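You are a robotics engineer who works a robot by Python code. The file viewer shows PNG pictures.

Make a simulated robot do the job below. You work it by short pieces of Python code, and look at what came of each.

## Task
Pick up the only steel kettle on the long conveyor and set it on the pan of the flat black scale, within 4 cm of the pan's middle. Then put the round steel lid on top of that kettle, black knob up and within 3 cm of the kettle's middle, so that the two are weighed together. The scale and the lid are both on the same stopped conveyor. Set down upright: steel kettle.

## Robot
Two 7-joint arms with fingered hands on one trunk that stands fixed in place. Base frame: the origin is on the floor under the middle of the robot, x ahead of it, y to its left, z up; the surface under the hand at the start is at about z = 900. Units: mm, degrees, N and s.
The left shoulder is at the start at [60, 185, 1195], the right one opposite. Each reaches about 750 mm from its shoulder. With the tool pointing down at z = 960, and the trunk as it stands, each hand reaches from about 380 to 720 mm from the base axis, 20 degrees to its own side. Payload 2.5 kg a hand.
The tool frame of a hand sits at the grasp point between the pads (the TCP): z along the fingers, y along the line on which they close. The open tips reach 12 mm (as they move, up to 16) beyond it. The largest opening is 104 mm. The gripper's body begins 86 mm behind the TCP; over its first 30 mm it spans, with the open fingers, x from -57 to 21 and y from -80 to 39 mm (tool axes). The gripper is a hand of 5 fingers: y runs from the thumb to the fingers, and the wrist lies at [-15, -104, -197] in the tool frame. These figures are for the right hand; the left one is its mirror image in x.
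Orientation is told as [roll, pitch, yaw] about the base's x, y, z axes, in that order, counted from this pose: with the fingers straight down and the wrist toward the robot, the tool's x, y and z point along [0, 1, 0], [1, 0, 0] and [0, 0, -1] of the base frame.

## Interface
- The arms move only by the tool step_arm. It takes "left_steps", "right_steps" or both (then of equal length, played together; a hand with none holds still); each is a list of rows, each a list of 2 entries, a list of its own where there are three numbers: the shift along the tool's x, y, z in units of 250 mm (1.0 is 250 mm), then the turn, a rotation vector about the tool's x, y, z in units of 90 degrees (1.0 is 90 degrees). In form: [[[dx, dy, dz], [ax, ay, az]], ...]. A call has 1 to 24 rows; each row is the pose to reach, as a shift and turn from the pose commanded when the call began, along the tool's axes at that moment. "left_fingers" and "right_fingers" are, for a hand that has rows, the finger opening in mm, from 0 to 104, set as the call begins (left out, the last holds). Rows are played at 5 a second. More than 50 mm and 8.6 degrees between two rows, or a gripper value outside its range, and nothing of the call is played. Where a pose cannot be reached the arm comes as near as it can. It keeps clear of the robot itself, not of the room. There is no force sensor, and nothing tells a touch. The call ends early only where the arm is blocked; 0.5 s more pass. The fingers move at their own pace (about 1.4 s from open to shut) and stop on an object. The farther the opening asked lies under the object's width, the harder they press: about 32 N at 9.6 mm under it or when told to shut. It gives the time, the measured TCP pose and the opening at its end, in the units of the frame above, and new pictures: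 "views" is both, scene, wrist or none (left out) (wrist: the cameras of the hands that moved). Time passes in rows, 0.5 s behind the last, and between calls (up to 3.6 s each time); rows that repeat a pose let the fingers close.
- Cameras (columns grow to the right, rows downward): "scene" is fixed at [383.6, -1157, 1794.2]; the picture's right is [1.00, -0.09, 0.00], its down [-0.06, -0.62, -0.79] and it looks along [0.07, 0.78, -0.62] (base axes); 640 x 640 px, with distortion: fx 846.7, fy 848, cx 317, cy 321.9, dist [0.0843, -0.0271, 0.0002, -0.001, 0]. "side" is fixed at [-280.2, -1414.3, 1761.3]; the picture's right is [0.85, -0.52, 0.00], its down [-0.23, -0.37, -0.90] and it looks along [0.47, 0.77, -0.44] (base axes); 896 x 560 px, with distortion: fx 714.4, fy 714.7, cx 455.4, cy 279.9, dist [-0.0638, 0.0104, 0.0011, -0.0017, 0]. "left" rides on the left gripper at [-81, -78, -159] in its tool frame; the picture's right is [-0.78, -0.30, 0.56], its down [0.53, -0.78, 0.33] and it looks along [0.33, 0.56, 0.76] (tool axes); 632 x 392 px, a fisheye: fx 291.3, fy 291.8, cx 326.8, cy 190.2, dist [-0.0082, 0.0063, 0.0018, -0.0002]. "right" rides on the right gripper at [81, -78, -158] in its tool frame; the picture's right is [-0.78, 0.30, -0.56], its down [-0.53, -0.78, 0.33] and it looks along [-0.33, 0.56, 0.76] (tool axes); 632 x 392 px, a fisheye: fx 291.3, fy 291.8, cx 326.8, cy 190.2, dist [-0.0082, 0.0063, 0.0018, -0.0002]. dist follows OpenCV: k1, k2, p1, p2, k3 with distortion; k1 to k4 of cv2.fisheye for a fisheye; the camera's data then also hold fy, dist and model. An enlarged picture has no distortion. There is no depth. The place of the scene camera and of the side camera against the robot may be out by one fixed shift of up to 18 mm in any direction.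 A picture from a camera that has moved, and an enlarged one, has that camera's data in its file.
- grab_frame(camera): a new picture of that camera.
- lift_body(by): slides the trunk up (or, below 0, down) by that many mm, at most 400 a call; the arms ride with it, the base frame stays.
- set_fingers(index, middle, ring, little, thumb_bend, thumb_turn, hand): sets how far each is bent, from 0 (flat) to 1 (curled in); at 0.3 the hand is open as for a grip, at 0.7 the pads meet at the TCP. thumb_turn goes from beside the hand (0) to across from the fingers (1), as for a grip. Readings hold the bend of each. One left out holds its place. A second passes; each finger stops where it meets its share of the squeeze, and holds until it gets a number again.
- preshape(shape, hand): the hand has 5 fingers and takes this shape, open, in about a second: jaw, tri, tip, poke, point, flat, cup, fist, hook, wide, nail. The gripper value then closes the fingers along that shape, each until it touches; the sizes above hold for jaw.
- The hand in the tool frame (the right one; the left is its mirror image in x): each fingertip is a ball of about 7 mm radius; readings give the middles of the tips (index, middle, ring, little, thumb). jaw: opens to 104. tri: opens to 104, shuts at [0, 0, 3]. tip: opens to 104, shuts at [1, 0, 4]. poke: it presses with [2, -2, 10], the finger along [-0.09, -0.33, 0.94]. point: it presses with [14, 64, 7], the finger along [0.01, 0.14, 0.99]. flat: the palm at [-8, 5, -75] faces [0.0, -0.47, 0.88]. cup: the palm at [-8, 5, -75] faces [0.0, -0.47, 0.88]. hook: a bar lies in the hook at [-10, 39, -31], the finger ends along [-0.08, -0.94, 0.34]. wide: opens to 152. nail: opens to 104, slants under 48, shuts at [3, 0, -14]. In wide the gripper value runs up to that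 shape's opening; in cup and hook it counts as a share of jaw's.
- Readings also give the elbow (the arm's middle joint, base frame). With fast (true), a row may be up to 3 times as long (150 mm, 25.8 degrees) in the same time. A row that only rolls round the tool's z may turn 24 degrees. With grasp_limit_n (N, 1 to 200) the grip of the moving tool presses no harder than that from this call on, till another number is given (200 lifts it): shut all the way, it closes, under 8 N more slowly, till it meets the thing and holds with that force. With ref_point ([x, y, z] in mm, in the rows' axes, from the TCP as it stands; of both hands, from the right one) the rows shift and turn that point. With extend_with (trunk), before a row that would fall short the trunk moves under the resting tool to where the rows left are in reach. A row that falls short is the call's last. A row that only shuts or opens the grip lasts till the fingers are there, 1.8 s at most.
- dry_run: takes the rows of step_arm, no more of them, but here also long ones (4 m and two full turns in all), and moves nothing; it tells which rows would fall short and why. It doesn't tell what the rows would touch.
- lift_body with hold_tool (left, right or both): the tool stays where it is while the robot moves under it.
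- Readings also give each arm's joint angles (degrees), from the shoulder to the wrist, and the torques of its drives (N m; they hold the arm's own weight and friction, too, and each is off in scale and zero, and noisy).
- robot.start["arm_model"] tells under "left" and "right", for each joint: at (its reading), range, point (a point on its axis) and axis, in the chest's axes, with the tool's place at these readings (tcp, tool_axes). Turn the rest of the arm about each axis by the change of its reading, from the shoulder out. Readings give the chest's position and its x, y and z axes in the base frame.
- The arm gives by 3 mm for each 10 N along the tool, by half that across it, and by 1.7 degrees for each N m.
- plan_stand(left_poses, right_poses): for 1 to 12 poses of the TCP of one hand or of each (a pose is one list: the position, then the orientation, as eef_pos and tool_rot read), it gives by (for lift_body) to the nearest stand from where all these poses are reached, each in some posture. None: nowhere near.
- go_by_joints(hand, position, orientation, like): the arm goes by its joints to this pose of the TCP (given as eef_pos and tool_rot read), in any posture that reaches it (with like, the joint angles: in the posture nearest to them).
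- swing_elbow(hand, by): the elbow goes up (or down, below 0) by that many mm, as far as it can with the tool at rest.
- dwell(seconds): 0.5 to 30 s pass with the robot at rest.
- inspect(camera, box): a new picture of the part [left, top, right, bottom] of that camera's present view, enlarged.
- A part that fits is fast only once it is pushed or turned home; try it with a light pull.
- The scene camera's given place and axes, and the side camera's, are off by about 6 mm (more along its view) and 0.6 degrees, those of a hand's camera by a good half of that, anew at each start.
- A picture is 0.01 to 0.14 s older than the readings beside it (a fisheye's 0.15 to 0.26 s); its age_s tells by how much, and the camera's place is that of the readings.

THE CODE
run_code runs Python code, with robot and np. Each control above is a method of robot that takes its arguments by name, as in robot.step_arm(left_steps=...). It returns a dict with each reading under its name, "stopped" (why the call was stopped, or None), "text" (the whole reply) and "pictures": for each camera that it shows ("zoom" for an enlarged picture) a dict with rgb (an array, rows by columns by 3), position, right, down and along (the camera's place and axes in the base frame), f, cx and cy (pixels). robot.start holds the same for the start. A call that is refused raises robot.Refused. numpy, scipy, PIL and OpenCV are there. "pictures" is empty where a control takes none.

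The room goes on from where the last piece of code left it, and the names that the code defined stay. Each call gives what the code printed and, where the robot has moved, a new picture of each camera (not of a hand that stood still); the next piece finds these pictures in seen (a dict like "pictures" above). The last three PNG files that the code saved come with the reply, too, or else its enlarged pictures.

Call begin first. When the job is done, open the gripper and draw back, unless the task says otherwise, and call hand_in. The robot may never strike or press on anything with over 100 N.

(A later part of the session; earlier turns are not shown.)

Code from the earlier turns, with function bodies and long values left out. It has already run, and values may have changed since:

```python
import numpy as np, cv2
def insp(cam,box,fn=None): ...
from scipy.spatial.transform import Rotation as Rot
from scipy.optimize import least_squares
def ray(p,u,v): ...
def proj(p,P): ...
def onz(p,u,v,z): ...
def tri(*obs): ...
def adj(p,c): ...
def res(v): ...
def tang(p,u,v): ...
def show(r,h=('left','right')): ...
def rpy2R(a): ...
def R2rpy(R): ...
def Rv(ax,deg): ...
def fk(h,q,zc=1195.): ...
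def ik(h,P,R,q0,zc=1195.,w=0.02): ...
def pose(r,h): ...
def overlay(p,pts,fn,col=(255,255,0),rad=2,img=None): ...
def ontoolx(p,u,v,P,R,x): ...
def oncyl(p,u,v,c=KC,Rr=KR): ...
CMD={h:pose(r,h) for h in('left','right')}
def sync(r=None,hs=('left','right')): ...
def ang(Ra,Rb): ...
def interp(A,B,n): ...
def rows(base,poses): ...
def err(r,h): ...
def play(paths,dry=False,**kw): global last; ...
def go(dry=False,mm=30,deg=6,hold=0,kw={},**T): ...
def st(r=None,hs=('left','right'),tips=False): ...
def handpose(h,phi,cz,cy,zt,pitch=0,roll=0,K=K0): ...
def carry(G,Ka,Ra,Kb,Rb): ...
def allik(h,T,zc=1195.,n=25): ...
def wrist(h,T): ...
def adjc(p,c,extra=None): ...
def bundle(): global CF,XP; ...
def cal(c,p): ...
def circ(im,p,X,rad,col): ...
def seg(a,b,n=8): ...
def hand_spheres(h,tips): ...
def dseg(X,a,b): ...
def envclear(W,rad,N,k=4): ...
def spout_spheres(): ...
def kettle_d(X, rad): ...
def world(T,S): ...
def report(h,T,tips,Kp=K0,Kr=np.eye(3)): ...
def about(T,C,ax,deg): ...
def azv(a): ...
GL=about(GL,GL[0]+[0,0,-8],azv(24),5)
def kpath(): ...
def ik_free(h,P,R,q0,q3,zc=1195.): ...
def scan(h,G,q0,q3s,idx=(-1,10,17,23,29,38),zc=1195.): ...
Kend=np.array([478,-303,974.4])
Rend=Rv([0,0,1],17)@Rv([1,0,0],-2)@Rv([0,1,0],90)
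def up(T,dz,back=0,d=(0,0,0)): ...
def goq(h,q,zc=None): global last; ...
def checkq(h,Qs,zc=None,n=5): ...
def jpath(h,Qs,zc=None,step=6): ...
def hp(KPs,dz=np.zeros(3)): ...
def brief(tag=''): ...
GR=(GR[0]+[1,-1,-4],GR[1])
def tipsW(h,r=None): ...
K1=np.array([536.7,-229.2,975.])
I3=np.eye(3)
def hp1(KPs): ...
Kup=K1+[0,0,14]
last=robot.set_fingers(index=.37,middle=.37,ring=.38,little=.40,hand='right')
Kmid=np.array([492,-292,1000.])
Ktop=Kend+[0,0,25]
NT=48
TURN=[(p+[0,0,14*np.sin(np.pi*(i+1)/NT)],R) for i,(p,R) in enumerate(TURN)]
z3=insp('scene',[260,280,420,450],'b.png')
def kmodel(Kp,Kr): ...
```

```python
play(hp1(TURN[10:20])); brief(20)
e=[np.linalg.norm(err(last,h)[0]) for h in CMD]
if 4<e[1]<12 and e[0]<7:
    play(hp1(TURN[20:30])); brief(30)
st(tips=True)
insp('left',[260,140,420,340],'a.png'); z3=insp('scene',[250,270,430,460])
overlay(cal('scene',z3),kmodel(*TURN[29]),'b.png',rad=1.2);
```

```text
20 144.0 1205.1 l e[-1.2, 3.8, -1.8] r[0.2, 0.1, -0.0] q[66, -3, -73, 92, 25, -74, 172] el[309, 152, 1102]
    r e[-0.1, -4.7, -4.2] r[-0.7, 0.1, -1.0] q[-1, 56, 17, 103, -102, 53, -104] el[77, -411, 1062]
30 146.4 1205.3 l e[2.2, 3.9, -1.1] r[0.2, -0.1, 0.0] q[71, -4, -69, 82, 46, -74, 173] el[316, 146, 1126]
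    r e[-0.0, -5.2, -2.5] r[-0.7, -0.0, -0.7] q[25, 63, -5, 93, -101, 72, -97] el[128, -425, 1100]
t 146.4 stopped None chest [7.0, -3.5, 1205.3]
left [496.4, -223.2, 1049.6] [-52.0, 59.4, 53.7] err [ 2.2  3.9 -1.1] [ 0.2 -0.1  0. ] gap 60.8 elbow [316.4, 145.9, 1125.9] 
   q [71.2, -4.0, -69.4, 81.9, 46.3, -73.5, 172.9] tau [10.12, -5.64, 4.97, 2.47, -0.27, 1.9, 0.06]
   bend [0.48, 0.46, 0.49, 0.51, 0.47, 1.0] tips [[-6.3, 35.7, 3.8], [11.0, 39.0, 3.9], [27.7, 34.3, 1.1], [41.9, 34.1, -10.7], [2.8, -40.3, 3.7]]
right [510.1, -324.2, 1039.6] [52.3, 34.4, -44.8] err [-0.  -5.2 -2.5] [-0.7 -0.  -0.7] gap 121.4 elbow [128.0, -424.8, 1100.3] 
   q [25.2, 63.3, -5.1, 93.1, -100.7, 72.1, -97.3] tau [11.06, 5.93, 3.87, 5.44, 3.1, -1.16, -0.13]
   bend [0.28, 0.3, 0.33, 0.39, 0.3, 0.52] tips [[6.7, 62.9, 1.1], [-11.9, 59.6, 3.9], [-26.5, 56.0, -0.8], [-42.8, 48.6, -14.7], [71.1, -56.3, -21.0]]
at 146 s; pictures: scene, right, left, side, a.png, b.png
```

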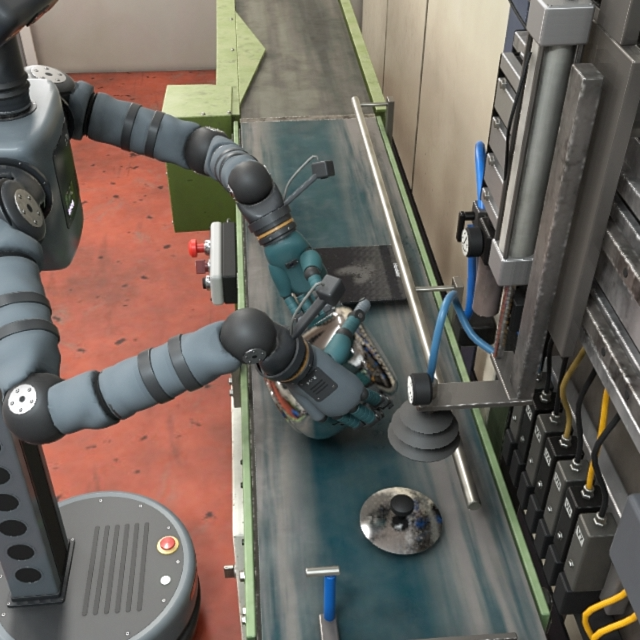

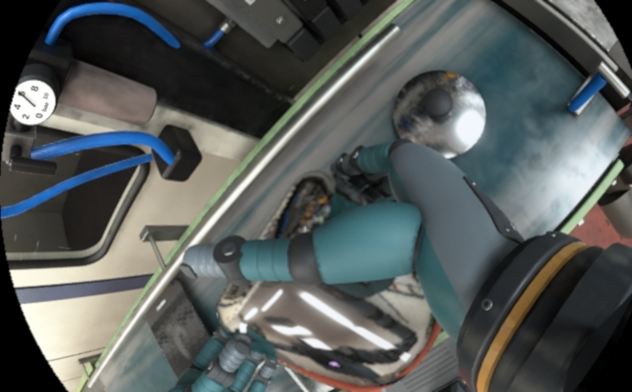

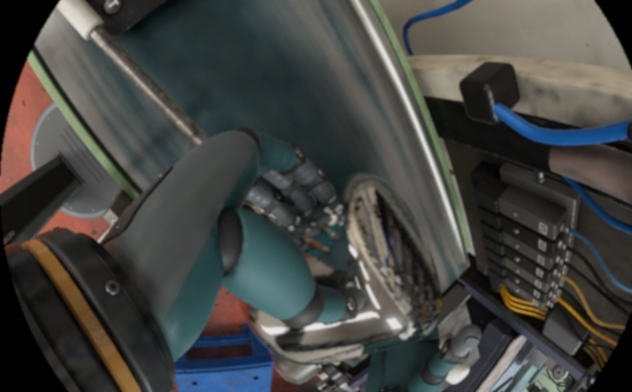

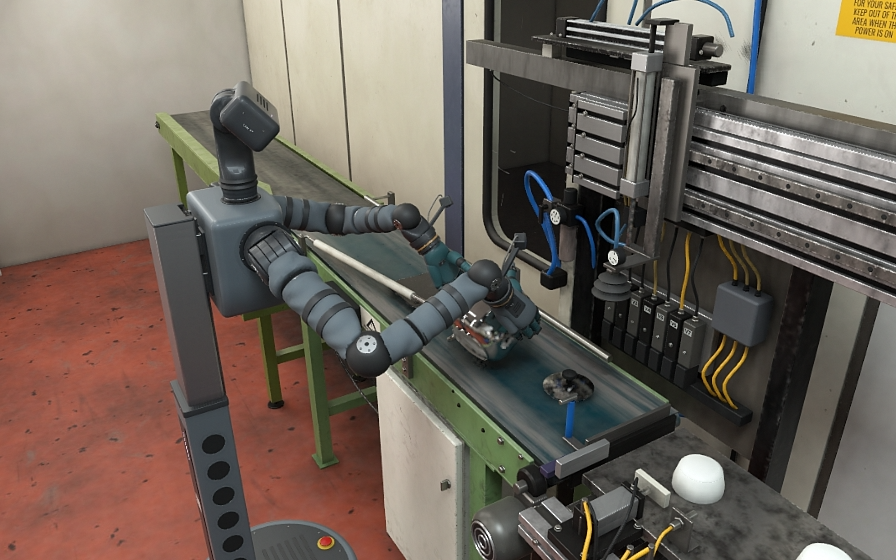

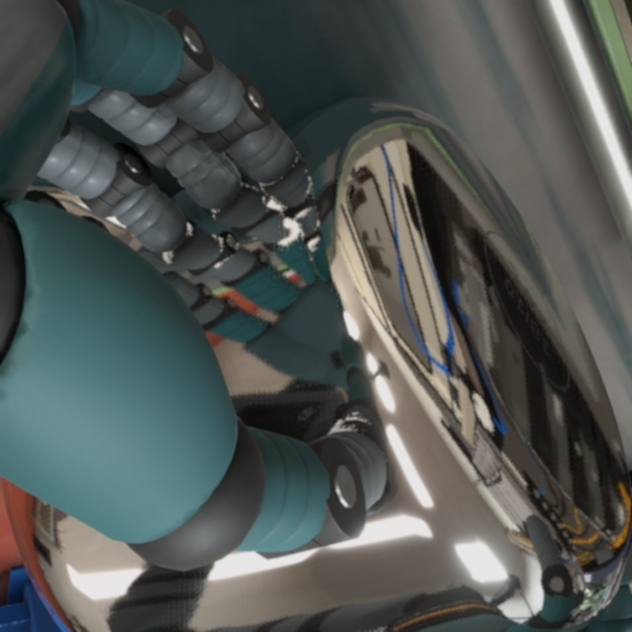

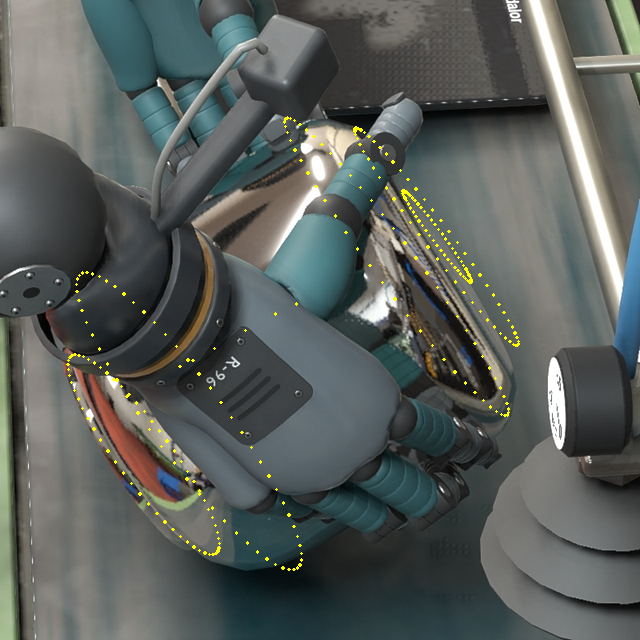

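```python
play(hp1(TURN[30:40])); brief(40)
play(hp1(TURN[40:48])); st(tips=True)
z4=insp('side',[420,270,560,390]); z3=insp('scene',[240,270,430,470]); z5=insp('left',[200,130,480,392],'c.png')
overlay(cal('scene',z3),kmodel(*TURN[-1]),'b.png',rad=1.2);overlay(cal('side',z4),kmodel(*TURN[-1]),'a.png',rad=1.2);
```

```text
40 148.8 1202.8 l e[1.0, 2.0, -0.4] r[0.8, -0.1, 0.1] q[82, -5, -77, 67, 76, -67, 172] el[322, 143, 1169]
    r e[-1.1, -6.2, -2.2] r[-0.8, -0.1, -0.7] q[52, 55, -23, 75, -106, 95, -99] el[199, -401, 1116]
t 151.1 stopped None chest [5.1, -3.3, 1206.7]
left [504.0, -223.4, 1018.4] [24.4, 65.0, 128.0] err [ 3.3  3.5 -1.6] [ 0.7  0.  -0.2] gap 60.8 elbow [327.5, 126.4, 1187.1] 
   q [85.4, -8.2, -84.3, 50.6, 100.4, -65.5, 163.1] tau [11.68, -5.21, 6.23, 1.45, 1.03, 2.04, 0.03]
   bend [0.47, 0.45, 0.49, 0.51, 0.49, 1.0] tips [[-6.5, 36.5, 3.9], [10.4, 40.0, 3.2], [28.5, 35.2, -0.2], [41.9, 34.1, -10.7], [0.5, -38.4, 2.4]]
right [517.7, -324.5, 1008.4] [10.7, 48.8, -69.0] err [-0.8 -6.1 -2.1] [-0.9 -0.2 -0.4] gap 121.4 elbow [246.7, -368.8, 1146.0] 
   q [66.8, 45.3, -34.1, 54.2, -113.5, 105.7, -105.2] tau [15.02, -2.51, 3.36, 4.17, 2.99, 0.9, 0.01]
   bend [0.28, 0.3, 0.33, 0.39, 0.3, 0.52] tips [[6.7, 62.9, 1.1], [-11.9, 59.6, 3.9], [-26.5, 56.0, -0.8], [-42.8, 48.6, -14.7], [71.1, -56.3, -21.0]]
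at 151 s; pictures: scene, right, left, side, c.png, b.png, a.png
```

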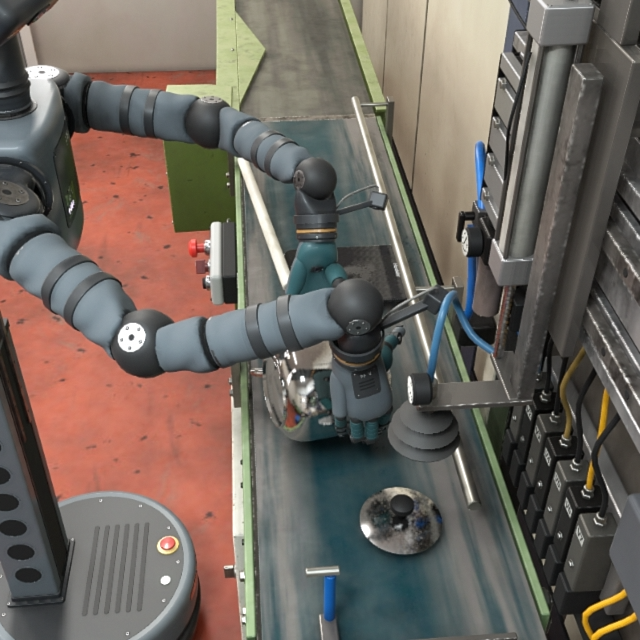

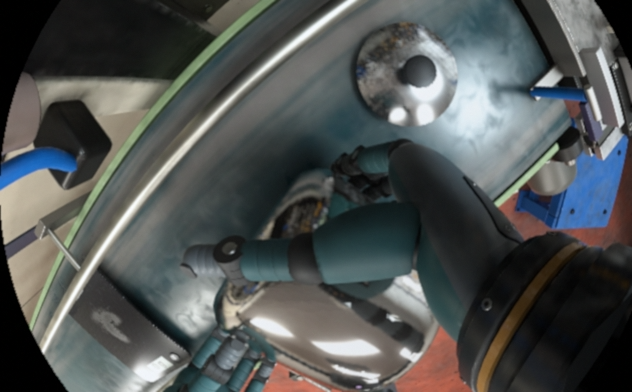

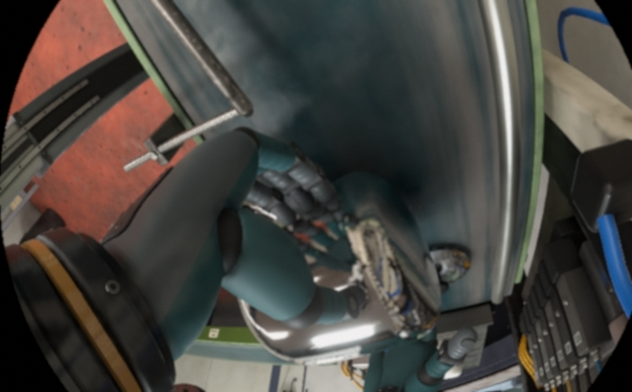

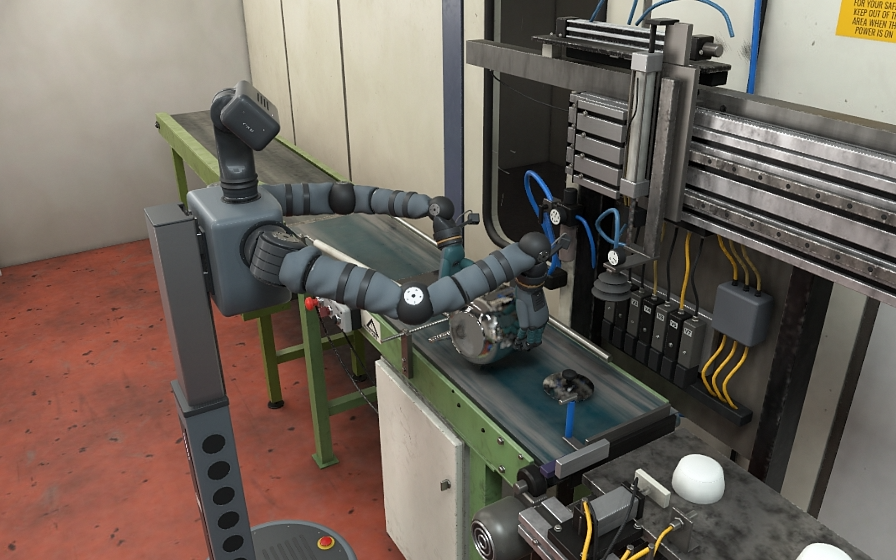

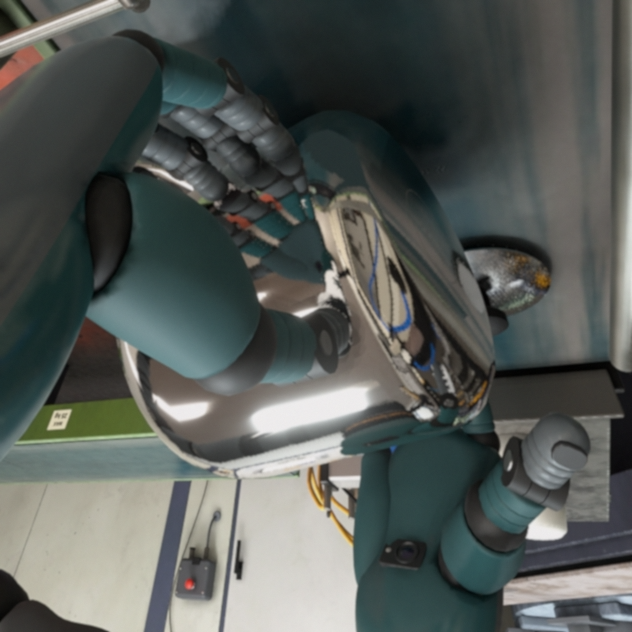

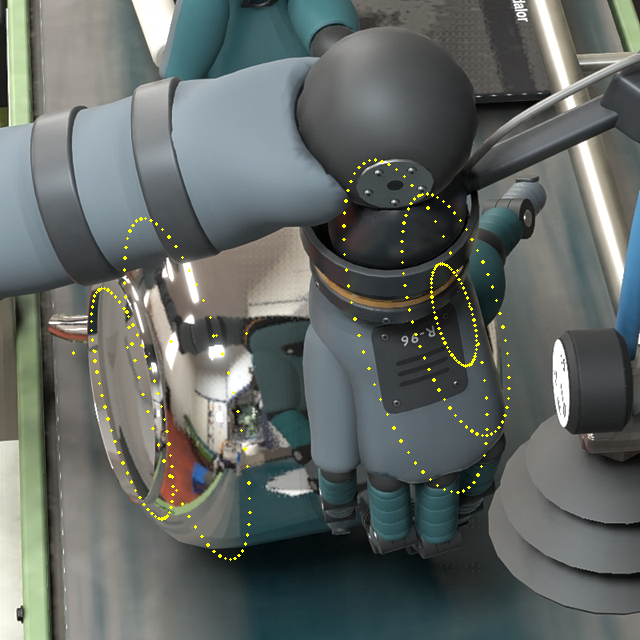

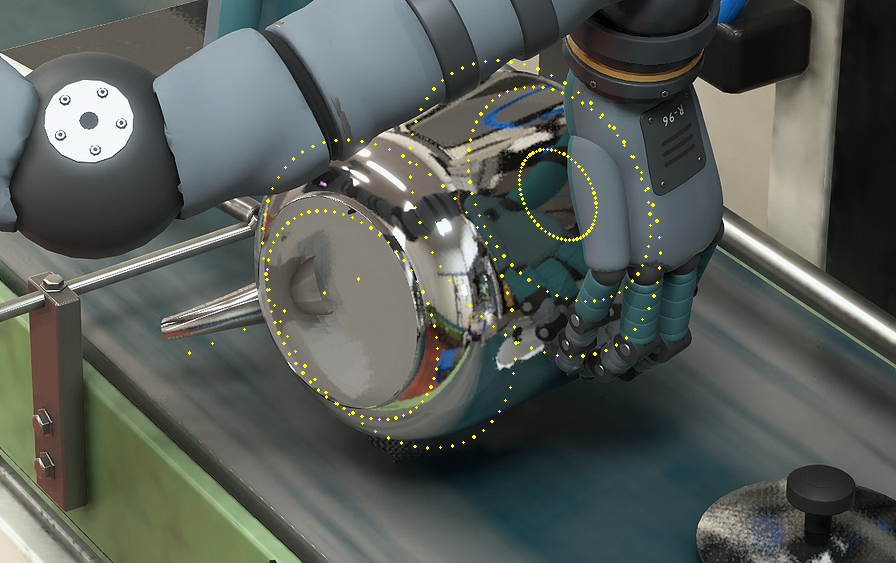

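```python
def fitcircle(obs,C0,n0,r0,fixr=None):
    def f(v):
        C=v[:3]; n=Rot.from_rotvec([0,v[3],v[4]]).apply(n0); o_=[]
        for p,pts in obs:
            for u,w in pts:
                o,d=ray(p,u,w); a=np.cross(n,[0.01,0.02,1]) if abs(n[2])<.9 else np.cross(n,[1,0,0]); a/=np.linalg.norm(a); b=np.cross(n,a)
                t=np.linspace(0,2*np.pi,720); X=C+(fixr or v[5])*(np.outer(np.cos(t),a)+np.outer(np.sin(t),b))
                o_.append(np.linalg.norm(np.cross(X-o,d),axis=1).min())
        return np.r_[o_,1e-3*(v[5]-r0)]
    s=least_squares(f,np.r_[C0,0,0,r0],diff_step=1e-3,x_scale=[1,1,1,.02,.02,1]); v=s.x
    return v[:3],Rot.from_rotvec([0,v[3],v[4]]).apply(n0),v[5],np.abs(s.fun).max()
a4,a3=cal('side',z4),cal('scene',z3)
print('spout tip',tri((a3,50,324),(a4,162,328)))
rimS=[(318,193),(285,207),(266,255),(275,320),(310,380),(360,408),(400,392),(420,335),(407,265),(370,213)]
rimC=[(92,320),(101,400),(125,470),(152,505),(166,470),(160,400),(140,325)]
C,n,rr,e=fitcircle([(a4,rimS),(a3,rimC)],Ktop-75*Rend[:,2],-Rend[:,2],50); print(C.round(1),n.round(3),rr,e,'model',(Ktop-75*Rend[:,2]).round(1),(-Rend[:,2]).round(3))
X=np.r_[tipsW('left')[[0,1,2,4]],tipsW('right')[:4]]; print(X.round())
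d=X-C; print('radial',np.linalg.norm(d-np.outer(d@n,n),axis=1).round(1),'axial',(-d@n).round())
```

```text
spout tip (array([ 372.9, -211.5,  945.9]), [0.3, 0.3])
[ 405.1 -319.5 1004.5] [-0.968 -0.243  0.064] 49.50341100111689 1.8069414919813727 model [ 406.3 -324.9  999.4] [-0.956 -0.292 -0.   ]
[[ 501. -213.  983.]
 [ 484. -216.  983.]
 [ 468. -219.  992.]
 [ 514. -238. 1052.]
 [ 539. -361.  961.]
 [ 520. -361.  960.]
 [ 505. -365.  964.]
 [ 489. -375.  976.]]
radial [81.  82.8 82.5 76.3 81.  78.1 77.5 78.1] axial [120. 103.  86. 122. 122. 104.  88.  70.]
at 151 s; pictures: none, as the robot has not moved
```

```python
Kc=C-75*n
hz=-n.copy(); hz[2]=0; hz/=np.linalg.norm(hz)
D=Rv(hz,-3)@Rot.align_vectors([hz],[-n])[0].as_matrix()
Kt=np.array([494,-304,974.4])
def mv(T,dz=0): return Kt+[0,0,dz]+D@(T[0]-Kc),D@T[1]
print('spout',Kt+D@(np.array([372.9,-211.5,945.9])-Kc))
BASE=dict(CMD)
for h in CMD:
    T=mv(pose(last,h)); S,N=hand_spheres(h,last[h+'_fingertips']); print(h,envclear(world(T,S),S[:,3],N),wrist(h,T).round())
print(go(dry=True,left=mv(BASE['left']),right=mv(BASE['right']))[:60])
go(left=mv(BASE['left'],18),right=mv(BASE['right'],18),mm=3,deg=1); brief()
go(left=mv(BASE['left'],5),right=mv(BASE['right'],5),mm=2,deg=1); st(tips=True)
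z4=insp('side',[420,280,560,390],'a.png'); z3=insp('scene',[240,290,430,480],'b.png')
```

```text
spout [ 393.4246233  -216.50258591  909.79697157]
left [(15.4, 'rodA', 'prox2'), (18.7, 'cross', 'prox2'), (45.5, 'belt', 'prox1'), (97.4, 'post', 'prox3')] [ 483.  -80. 1158.]
right [(32.6, 'belt', 'tip1'), (56.0, 'reg', 'tip4'), (59.7, 'knob', 'prox1'), (64.5, 'far', 'dist0')] [ 497. -408. 1192.]
every row is in reach
left fingertips at the last pose, as n
 152.6 1206.7 l e[2.5, 3.0, -0.9] r[0.8, 0.1, -0.4] q[84, -8, -85, 50, 98, -61, 160] el[321, 127, 1179]
    r e[-0.3, -5.4, -0.6] r[-0.7, 0.1, -0.5] q[67, 45, -35, 54, -115, 102, -106] el[250, -367, 1145]
t 154.5 stopped None chest [5.0, -3.1, 1206.8]
left [518.3, -225.8, 996.6] [18.4, 69.1, 122.4] err [ 2.9  3.1 -2.1] [ 0.8  0.  -0.4] gap 60.8 elbow [324.9, 128.1, 1174.8] 
   q [82.0, -8.1, -85.1, 49.6, 97.0, -59.7, 159.6] tau [10.89, -5.44, 5.87, 1.8, 0.9, 1.8, -0.01]
   bend [0.47, 0.45, 0.49, 0.51, 0.49, 1.0] tips [[-6.5, 36.5, 3.9], [10.4, 40.0, 3.2], [28.5, 35.2, -0.2], [41.9, 34.1, -10.7], [-0.6, -39.2, 3.0]]
right [534.0, -326.4, 991.5] [15.0, 45.6, -65.7] err [ 0.1 -5.8 -2.3] [-0.7  0.1 -0.4] gap 121.4 elbow [248.0, -365.0, 1138.3] 
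   q [65.0, 44.9, -34.7, 54.1, -114.9, 99.5, -106.8] tau [16.01, -3.38, 3.25, 3.74, 2.74, 0.58, -0.03]
   bend [0.28, 0.31, 0.33, 0.39, 0.3, 0.52] tips [[6.7, 62.9, 1.1], [-11.4, 58.4, 3.7], [-26.0, 54.9, 0.0], [-42.8, 48.6, -14.7], [71.1, -56.3, -21.0]]
at 154 s; pictures: scene, right, left, side, a.png, b.png
```

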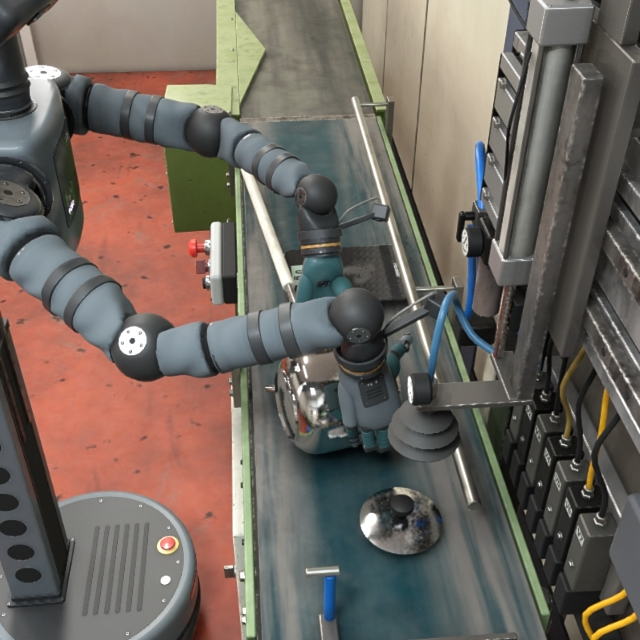

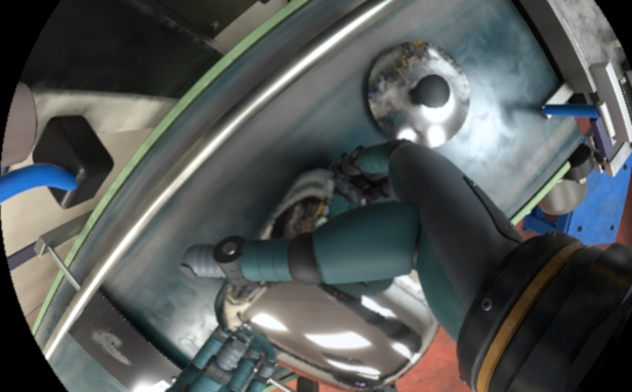

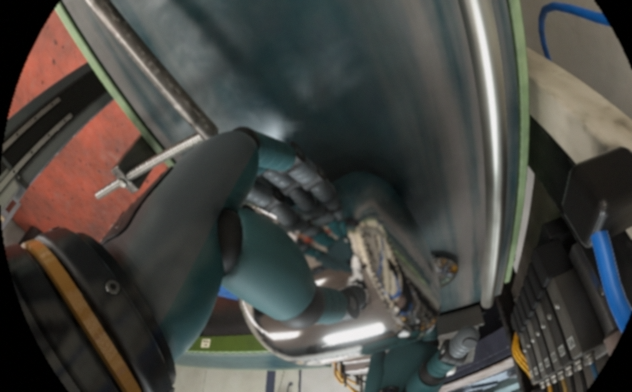

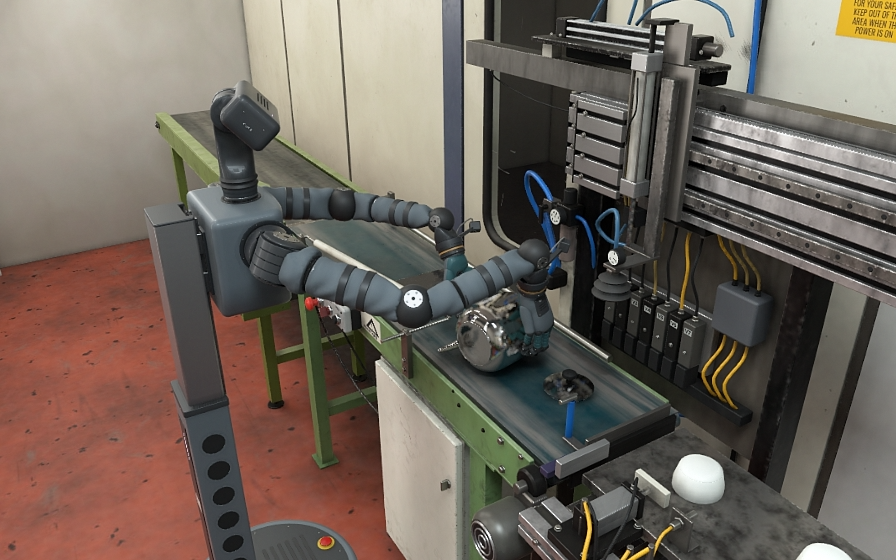

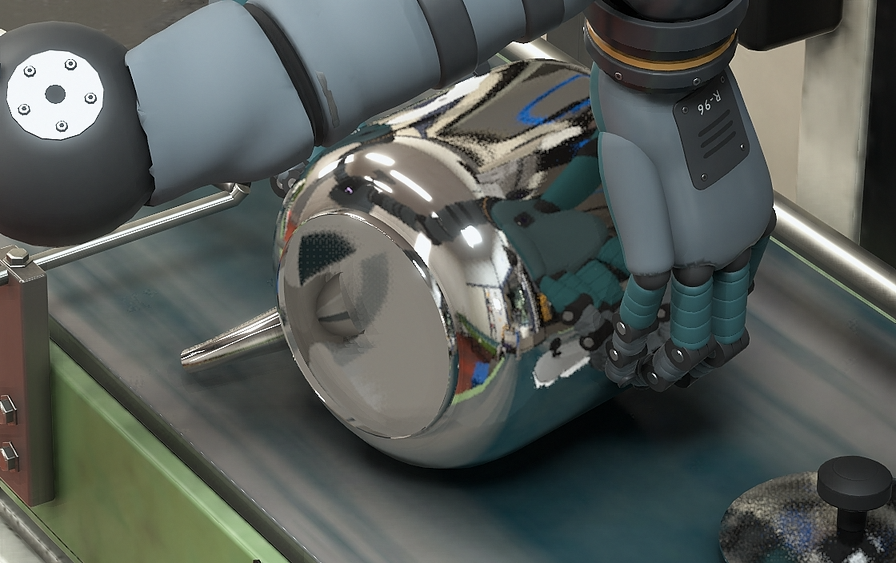

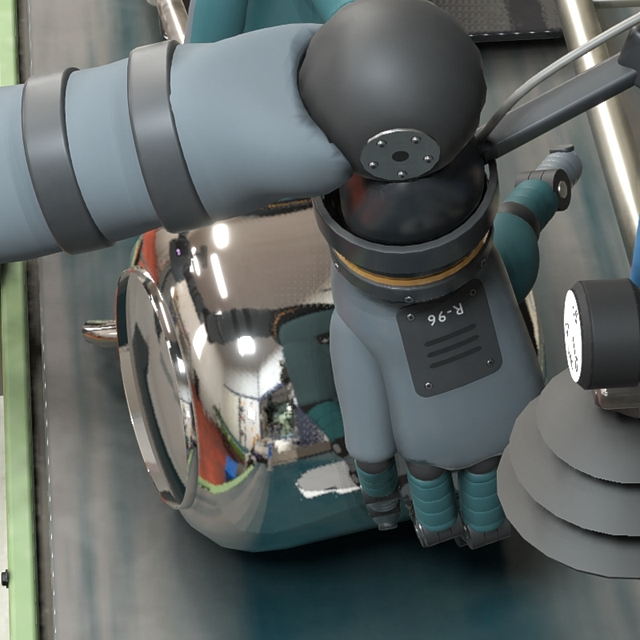

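```python
for dz in(2,-1,-3.5):
    go(left=mv(BASE['left'],dz),right=mv(BASE['right'],dz),mm=1.5,deg=1,hold=1)
    print(dz,[ (err(last,h)[0].tolist(),last[h+'_joint torques']) for h in CMD])
st(tips=True)
z4=insp('side',[420,280,560,390],'a.png'); z3=insp('scene',[240,290,430,480],'b.png')
```

```text
2 [([0.7, 3.2, 1.5], [10.11, -4.84, 5.0, 1.3, 0.65, 1.59, 0.02]), ([-0.9, -8.1, -1.4], [14.33, -4.6, 2.69, 3.52, 2.79, 0.59, -0.06])]
-1 [([0.8, 1.6, 1.8], [8.7, -4.35, 3.86, 1.31, 0.44, 1.35, 0.11]), ([0.5, -8.6, 1.1], [12.36, -4.66, 2.45, 4.19, 3.11, 0.74, 0.02])]
-3.5 [([2.1, 3.1, 2.6], [8.38, -3.83, 3.51, 1.56, 0.36, 1.11, 0.17]), ([-0.9, -8.4, -0.3], [11.68, -4.63, 2.39, 3.98, 3.1, 0.68, 0.0])]
t 157.5 stopped None chest [3.1, -3.7, 1207.6]
left [517.5, -225.8, 992.8] [19.1, 69.7, 123.4] err [2.1 3.1 2.6] [ 0.1 -0.1 -0. ] gap 63.3 elbow [322.4, 128.0, 1167.7] 
   q [80.9, -8.3, -85.1, 49.0, 96.7, -58.5, 159.3] tau [8.38, -3.83, 3.51, 1.56, 0.36, 1.11, 0.17]
   bend [0.49, 0.47, 0.5, 0.51, 0.44, 1.0] tips [[-5.3, 35.5, 4.4], [10.8, 37.7, 3.4], [28.1, 33.0, 0.2], [41.9, 34.1, -10.7], [2.7, -44.0, 2.4]]
right [533.0, -329.0, 985.0] [15.1, 44.8, -65.7] err [-0.9 -8.4 -0.3] [-1.4 -0.2 -0.5] gap 121.6 elbow [246.8, -366.7, 1139.3] 
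   q [64.2, 44.9, -35.0, 54.3, -115.3, 98.3, -106.9] tau [11.68, -4.63, 2.39, 3.98, 3.1, 0.68, 0.0]
   bend [0.28, 0.32, 0.34, 0.39, 0.3, 0.52] tips [[6.7, 62.9, 1.1], [-12.0, 57.4, 4.9], [-26.0, 53.6, -0.7], [-42.8, 48.6, -14.7], [71.1, -56.3, -21.0]]
at 157 s; pictures: scene, right, left, side, a.png, b.png
```

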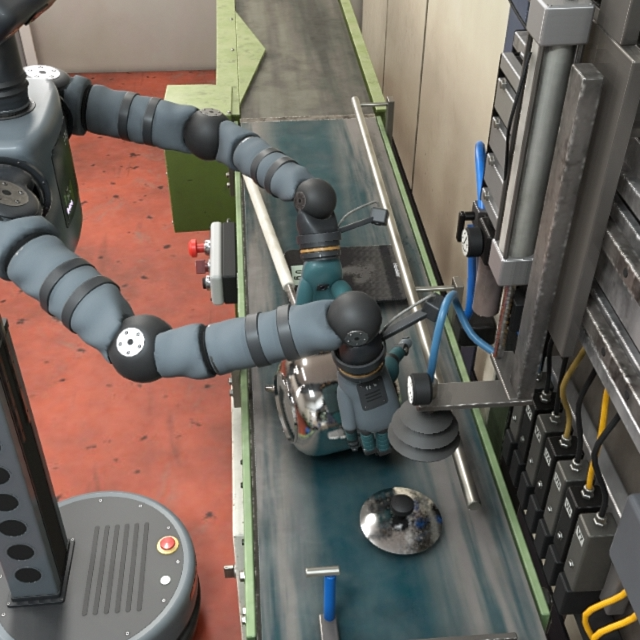

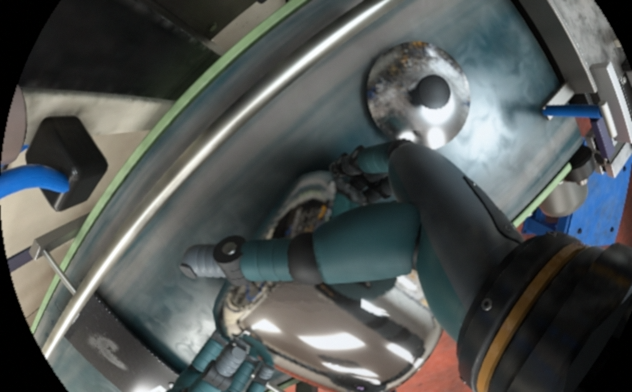

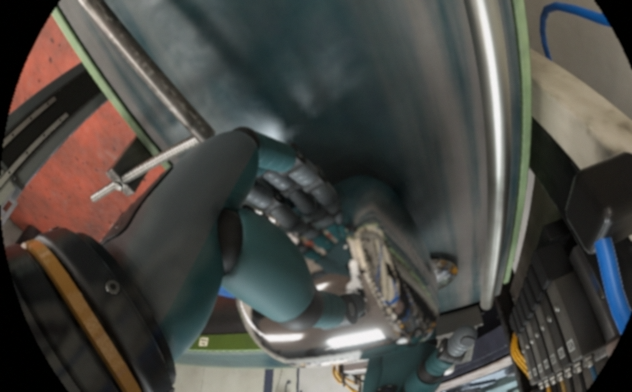

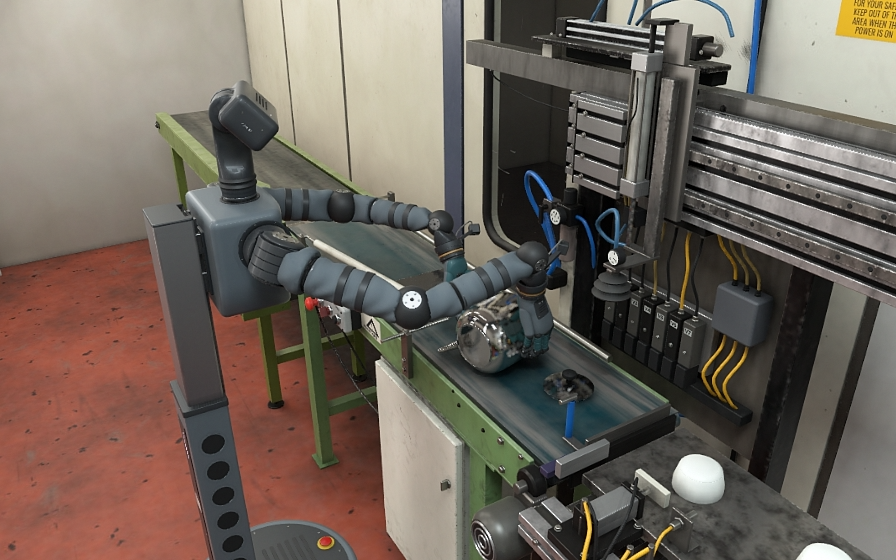

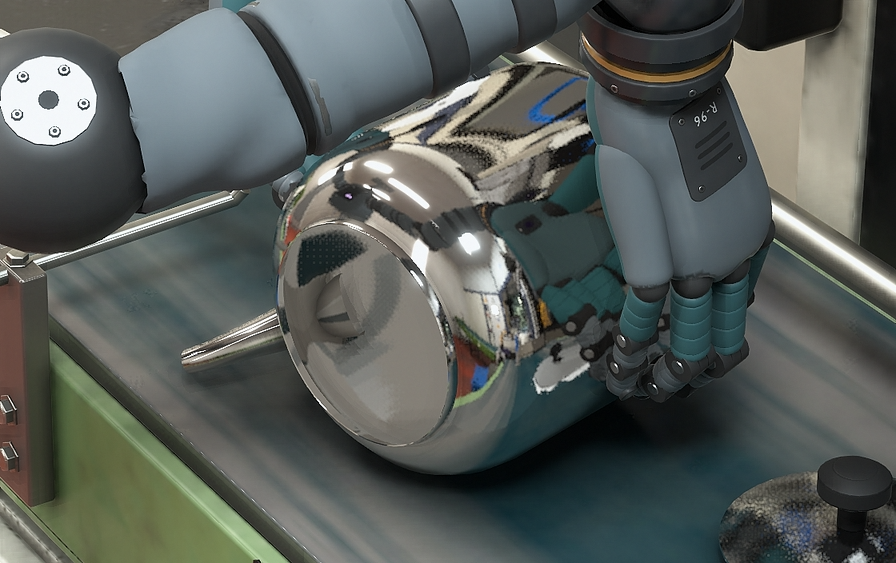

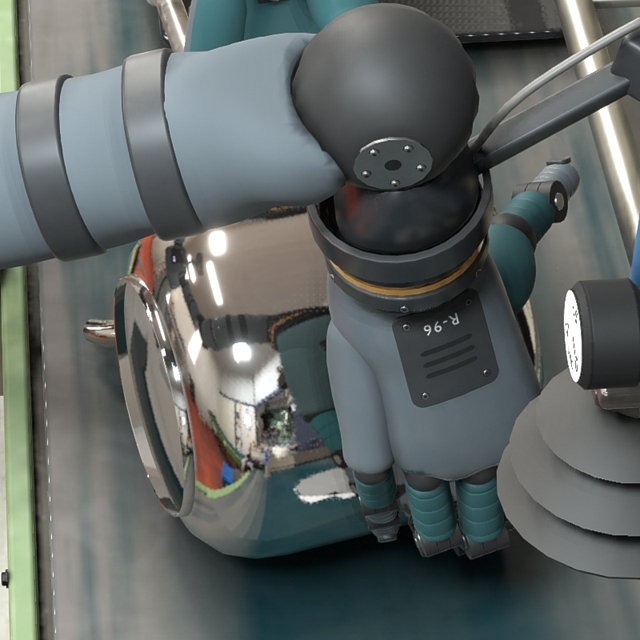

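```python
for b in(.25,.2,.13):
    last=robot.set_fingers(index=b,middle=b,ring=b,little=b,hand='right')
lat=np.cross([0,0,1],hz)
go(left=(CMD['left'][0]+10*lat+[0,0,8],CMD['left'][1]),mm=2.5,hold=2)
last=robot.dwell(seconds=1); st(tips=True)
z4=insp('side',[420,280,560,390],'a.png'); z3=insp('scene',[240,290,430,480],'b.png')
```

```text
t 165.8 stopped None chest [4.7, -2.3, 1206.8]
left [513.8, -220.4, 999.2] [19.5, 69.5, 123.8] err [ 0.9 -1.2  1. ] [0.2 0.1 0. ] gap 59.5 elbow [322.2, 136.8, 1171.2] 
   q [81.6, -5.7, -85.1, 53.8, 95.9, -58.9, 162.1] tau [11.68, -1.18, 4.92, 0.96, 0.33, 0.61, 0.01]
   bend [0.47, 0.47, 0.47, 0.47, 0.47, 1.0] tips [[-5.8, 37.4, 4.0], [10.7, 36.5, 3.8], [28.6, 37.8, -0.5], [43.8, 40.0, -12.6], [0.3, -38.1, 3.3]]
right [533.3, -320.3, 984.9] [15.9, 46.2, -64.5] err [-0.6  0.3 -0.4] [ 0.1 -0.2  0.1] gap 136.4 elbow [246.7, -366.2, 1133.7] 
   q [63.4, 44.8, -34.4, 55.1, -113.9, 98.4, -106.4] tau [12.99, 3.9, 2.46, 2.22, 0.12, -0.21, -0.01]
   bend [0.13, 0.13, 0.13, 0.12, 0.33, 0.52] tips [[8.6, 81.6, -9.7], [-11.8, 87.8, -4.5], [-30.0, 83.3, -10.1], [-48.8, 68.5, -27.1], [71.1, -56.3, -21.0]]
at 166 s; pictures: scene, right, left, side, a.png, b.png
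```

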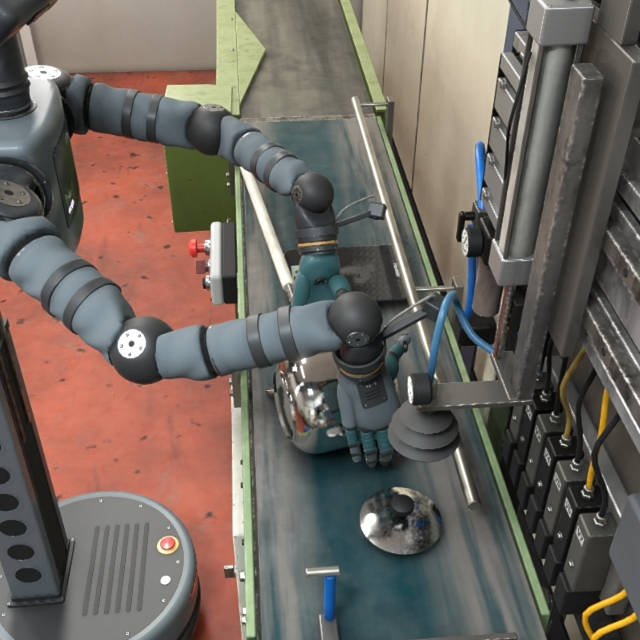

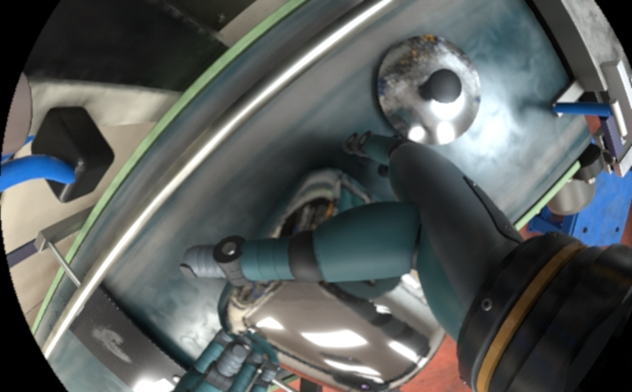

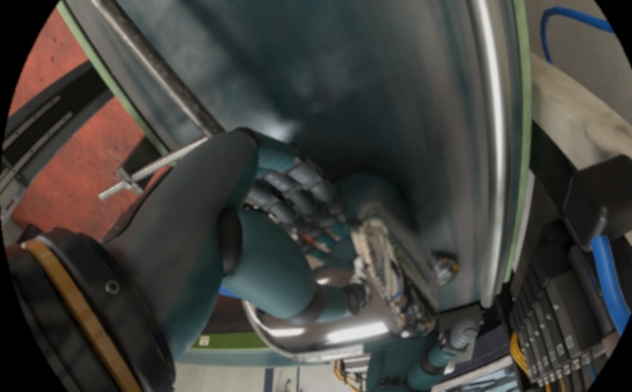

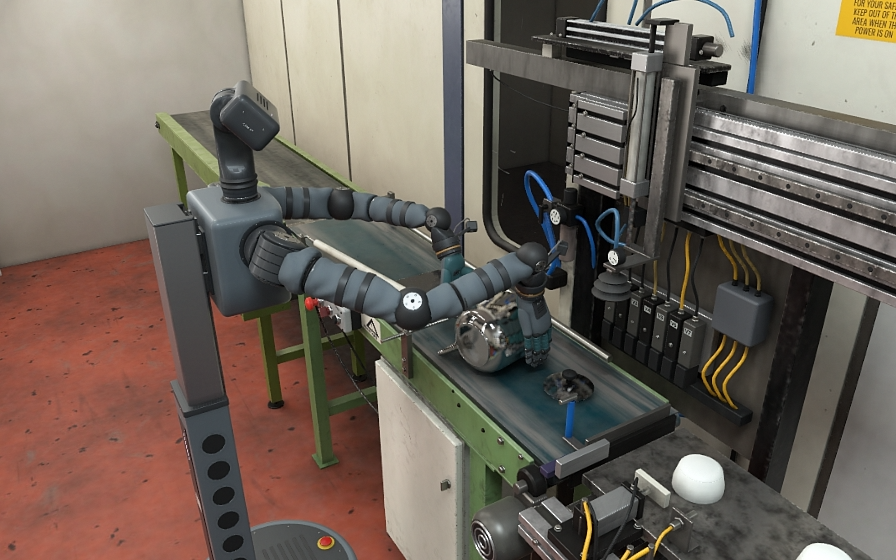

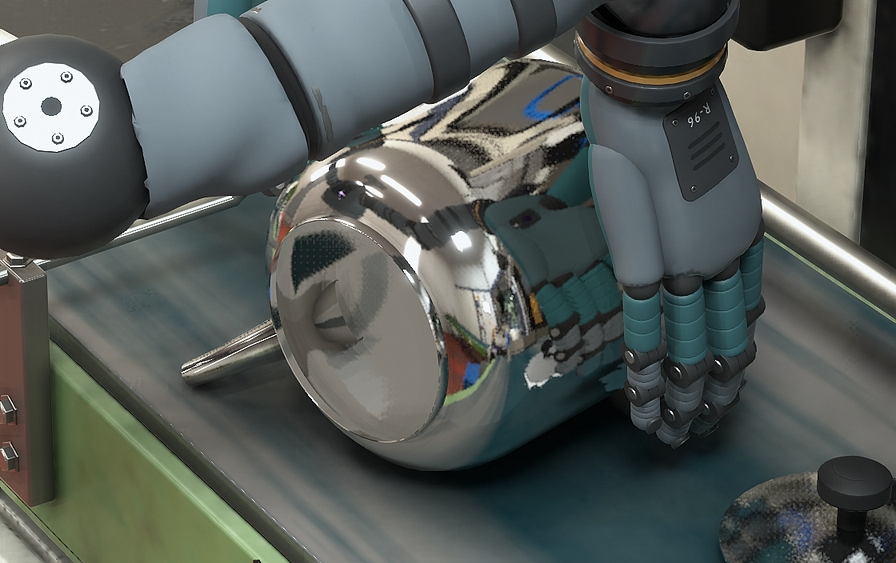

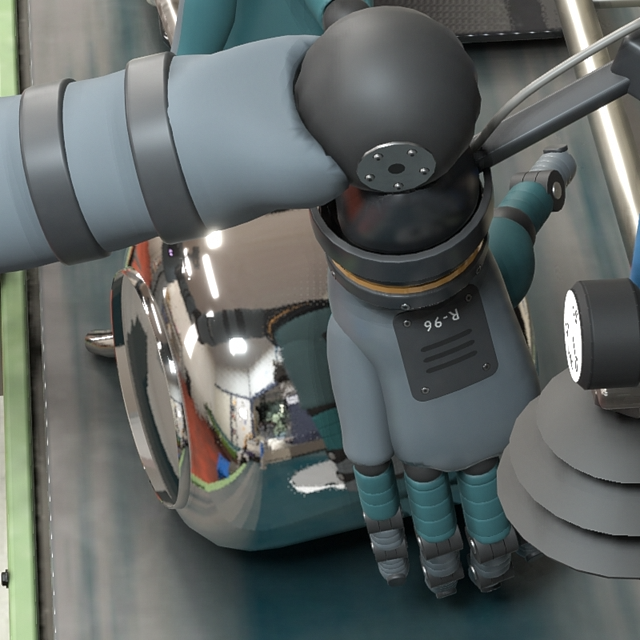

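```python
go(left=(CMD['left'][0]+14*lat+[0,0,12],CMD['left'][1]),right=(CMD['right'][0]-16*lat+[-4,0,4],CMD['right'][1]),mm=5)
go(left=(CMD['left'][0]+[-10,25,60],CMD['left'][1]),right=(CMD['right'][0]+[-25,-10,70],CMD['right'][1]),mm=12)
go(left=(CMD['left'][0]+[-20,110,50],CMD['left'][1]),right=(CMD['right'][0]+[-70,0,80],CMD['right'][1]),mm=20,hold=2); st()
z4=insp('side',[420,280,560,390],'a.png'); z3=insp('scene',[240,290,430,480],'b.png')
```

```text
t 171.9 stopped None chest [4.8, -0.4, 1212.0]
left [479.6, -73.0, 1120.3] [19.5, 69.5, 123.8] err [ 0.1 -2.3  0.1] [0.2 0.1 0. ] gap 59.4 elbow [308.6, 291.7, 1229.3] 
   q [93.1, 26.9, -78.5, 89.8, 104.9, -70.8, 170.3] tau [11.36, -0.55, 6.16, -0.48, 0.33, 0.47, -0.02]
right [436.1, -343.5, 1138.0] [15.9, 46.2, -64.5] err [-2.7  2.6 -1.3] [ 0.1 -0.2  0.1] gap 136.4 elbow [177.9, -429.3, 1212.0] 
   q [83.6, 67.7, -50.1, 77.3, -88.5, 112.4, -93.4] tau [10.14, 0.76, 3.16, 0.9, 0.06, -0.26, -0.02]
at 172 s; pictures: scene, right, left, side, a.png, b.png
```

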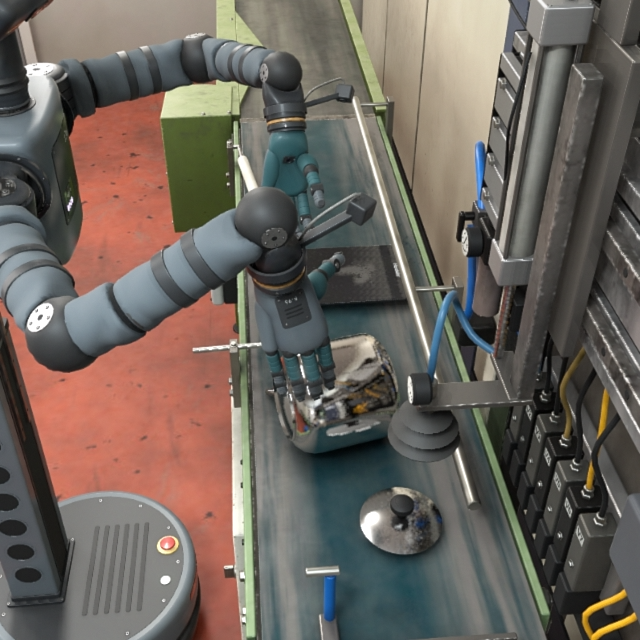

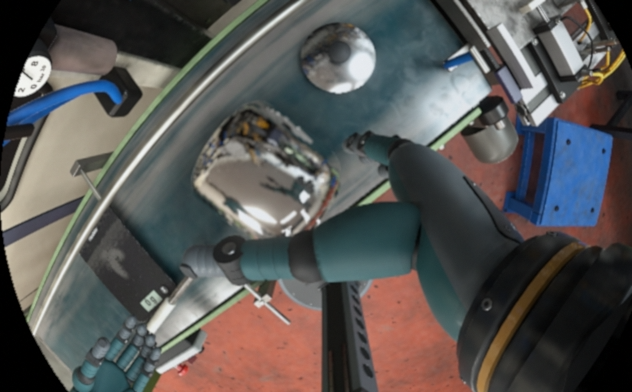

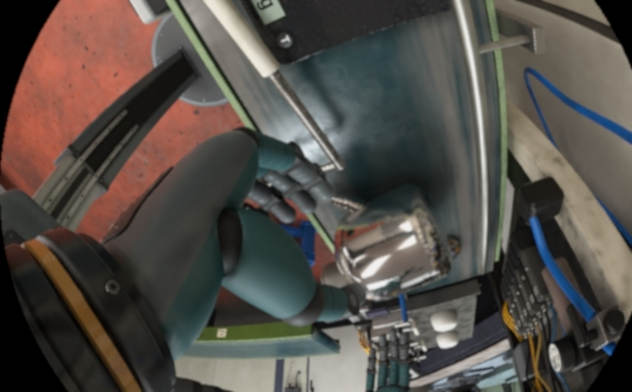

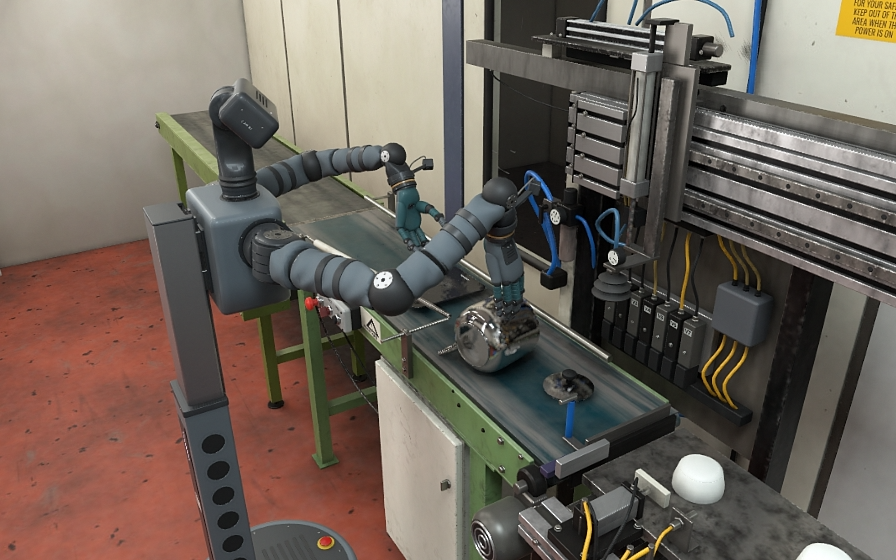

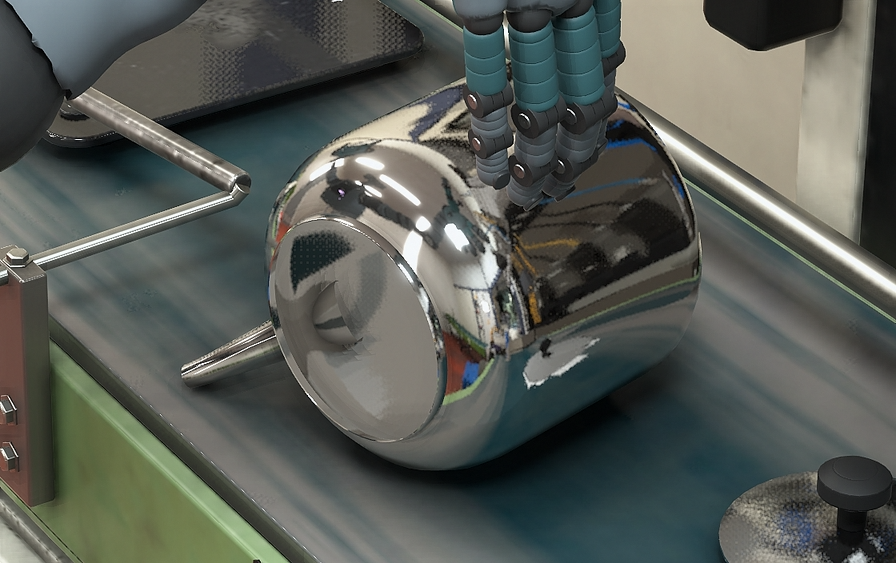

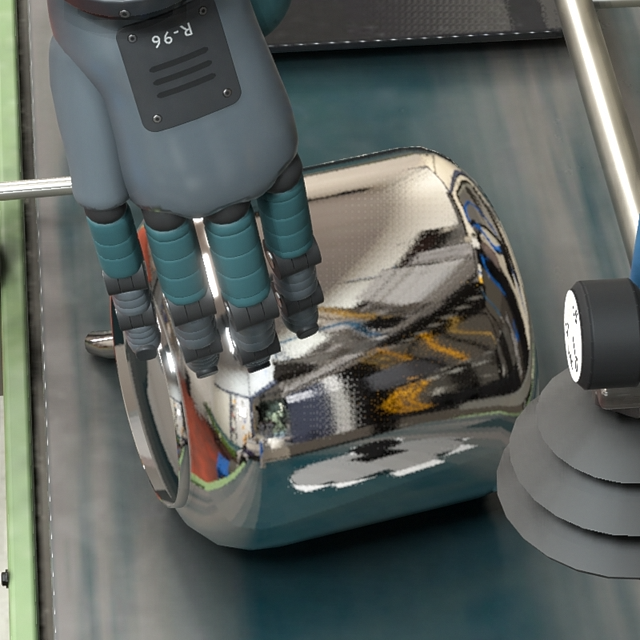

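```python
a4,a3=cal('side',z4),cal('scene',z3)
SPT=tri((a3,87,343),(a4,184,375)); print('spout tip',SPT)
rimS=[(335,216),(298,226),(275,265),(277,325),(305,385),(345,428),(385,441),(425,425),(444,375),(437,315),(408,263),(370,227)]
rimC=[(114,345),(128,420),(150,478),(170,505),(178,470)]
C,n,rr,e=fitcircle([(a4,rimS),(a3,rimC)],np.array([420,-318,975.]),-hz,49.5); print(C.round(1),n.round(3),rr,e)
zr=insp('right',[180,90,350,250],'a.png'); zl_=insp('left',[320,170,470,315],'b.png')
```

```text
spout tip (array([ 393.7, -216. ,  906.7]), [0.5, 0.5])
[ 416.2 -320.6  977.5] [-0.973 -0.229  0.04 ] 49.03569185202334 1.7177436715087009
at 172 s; pictures: a.png, b.png
```

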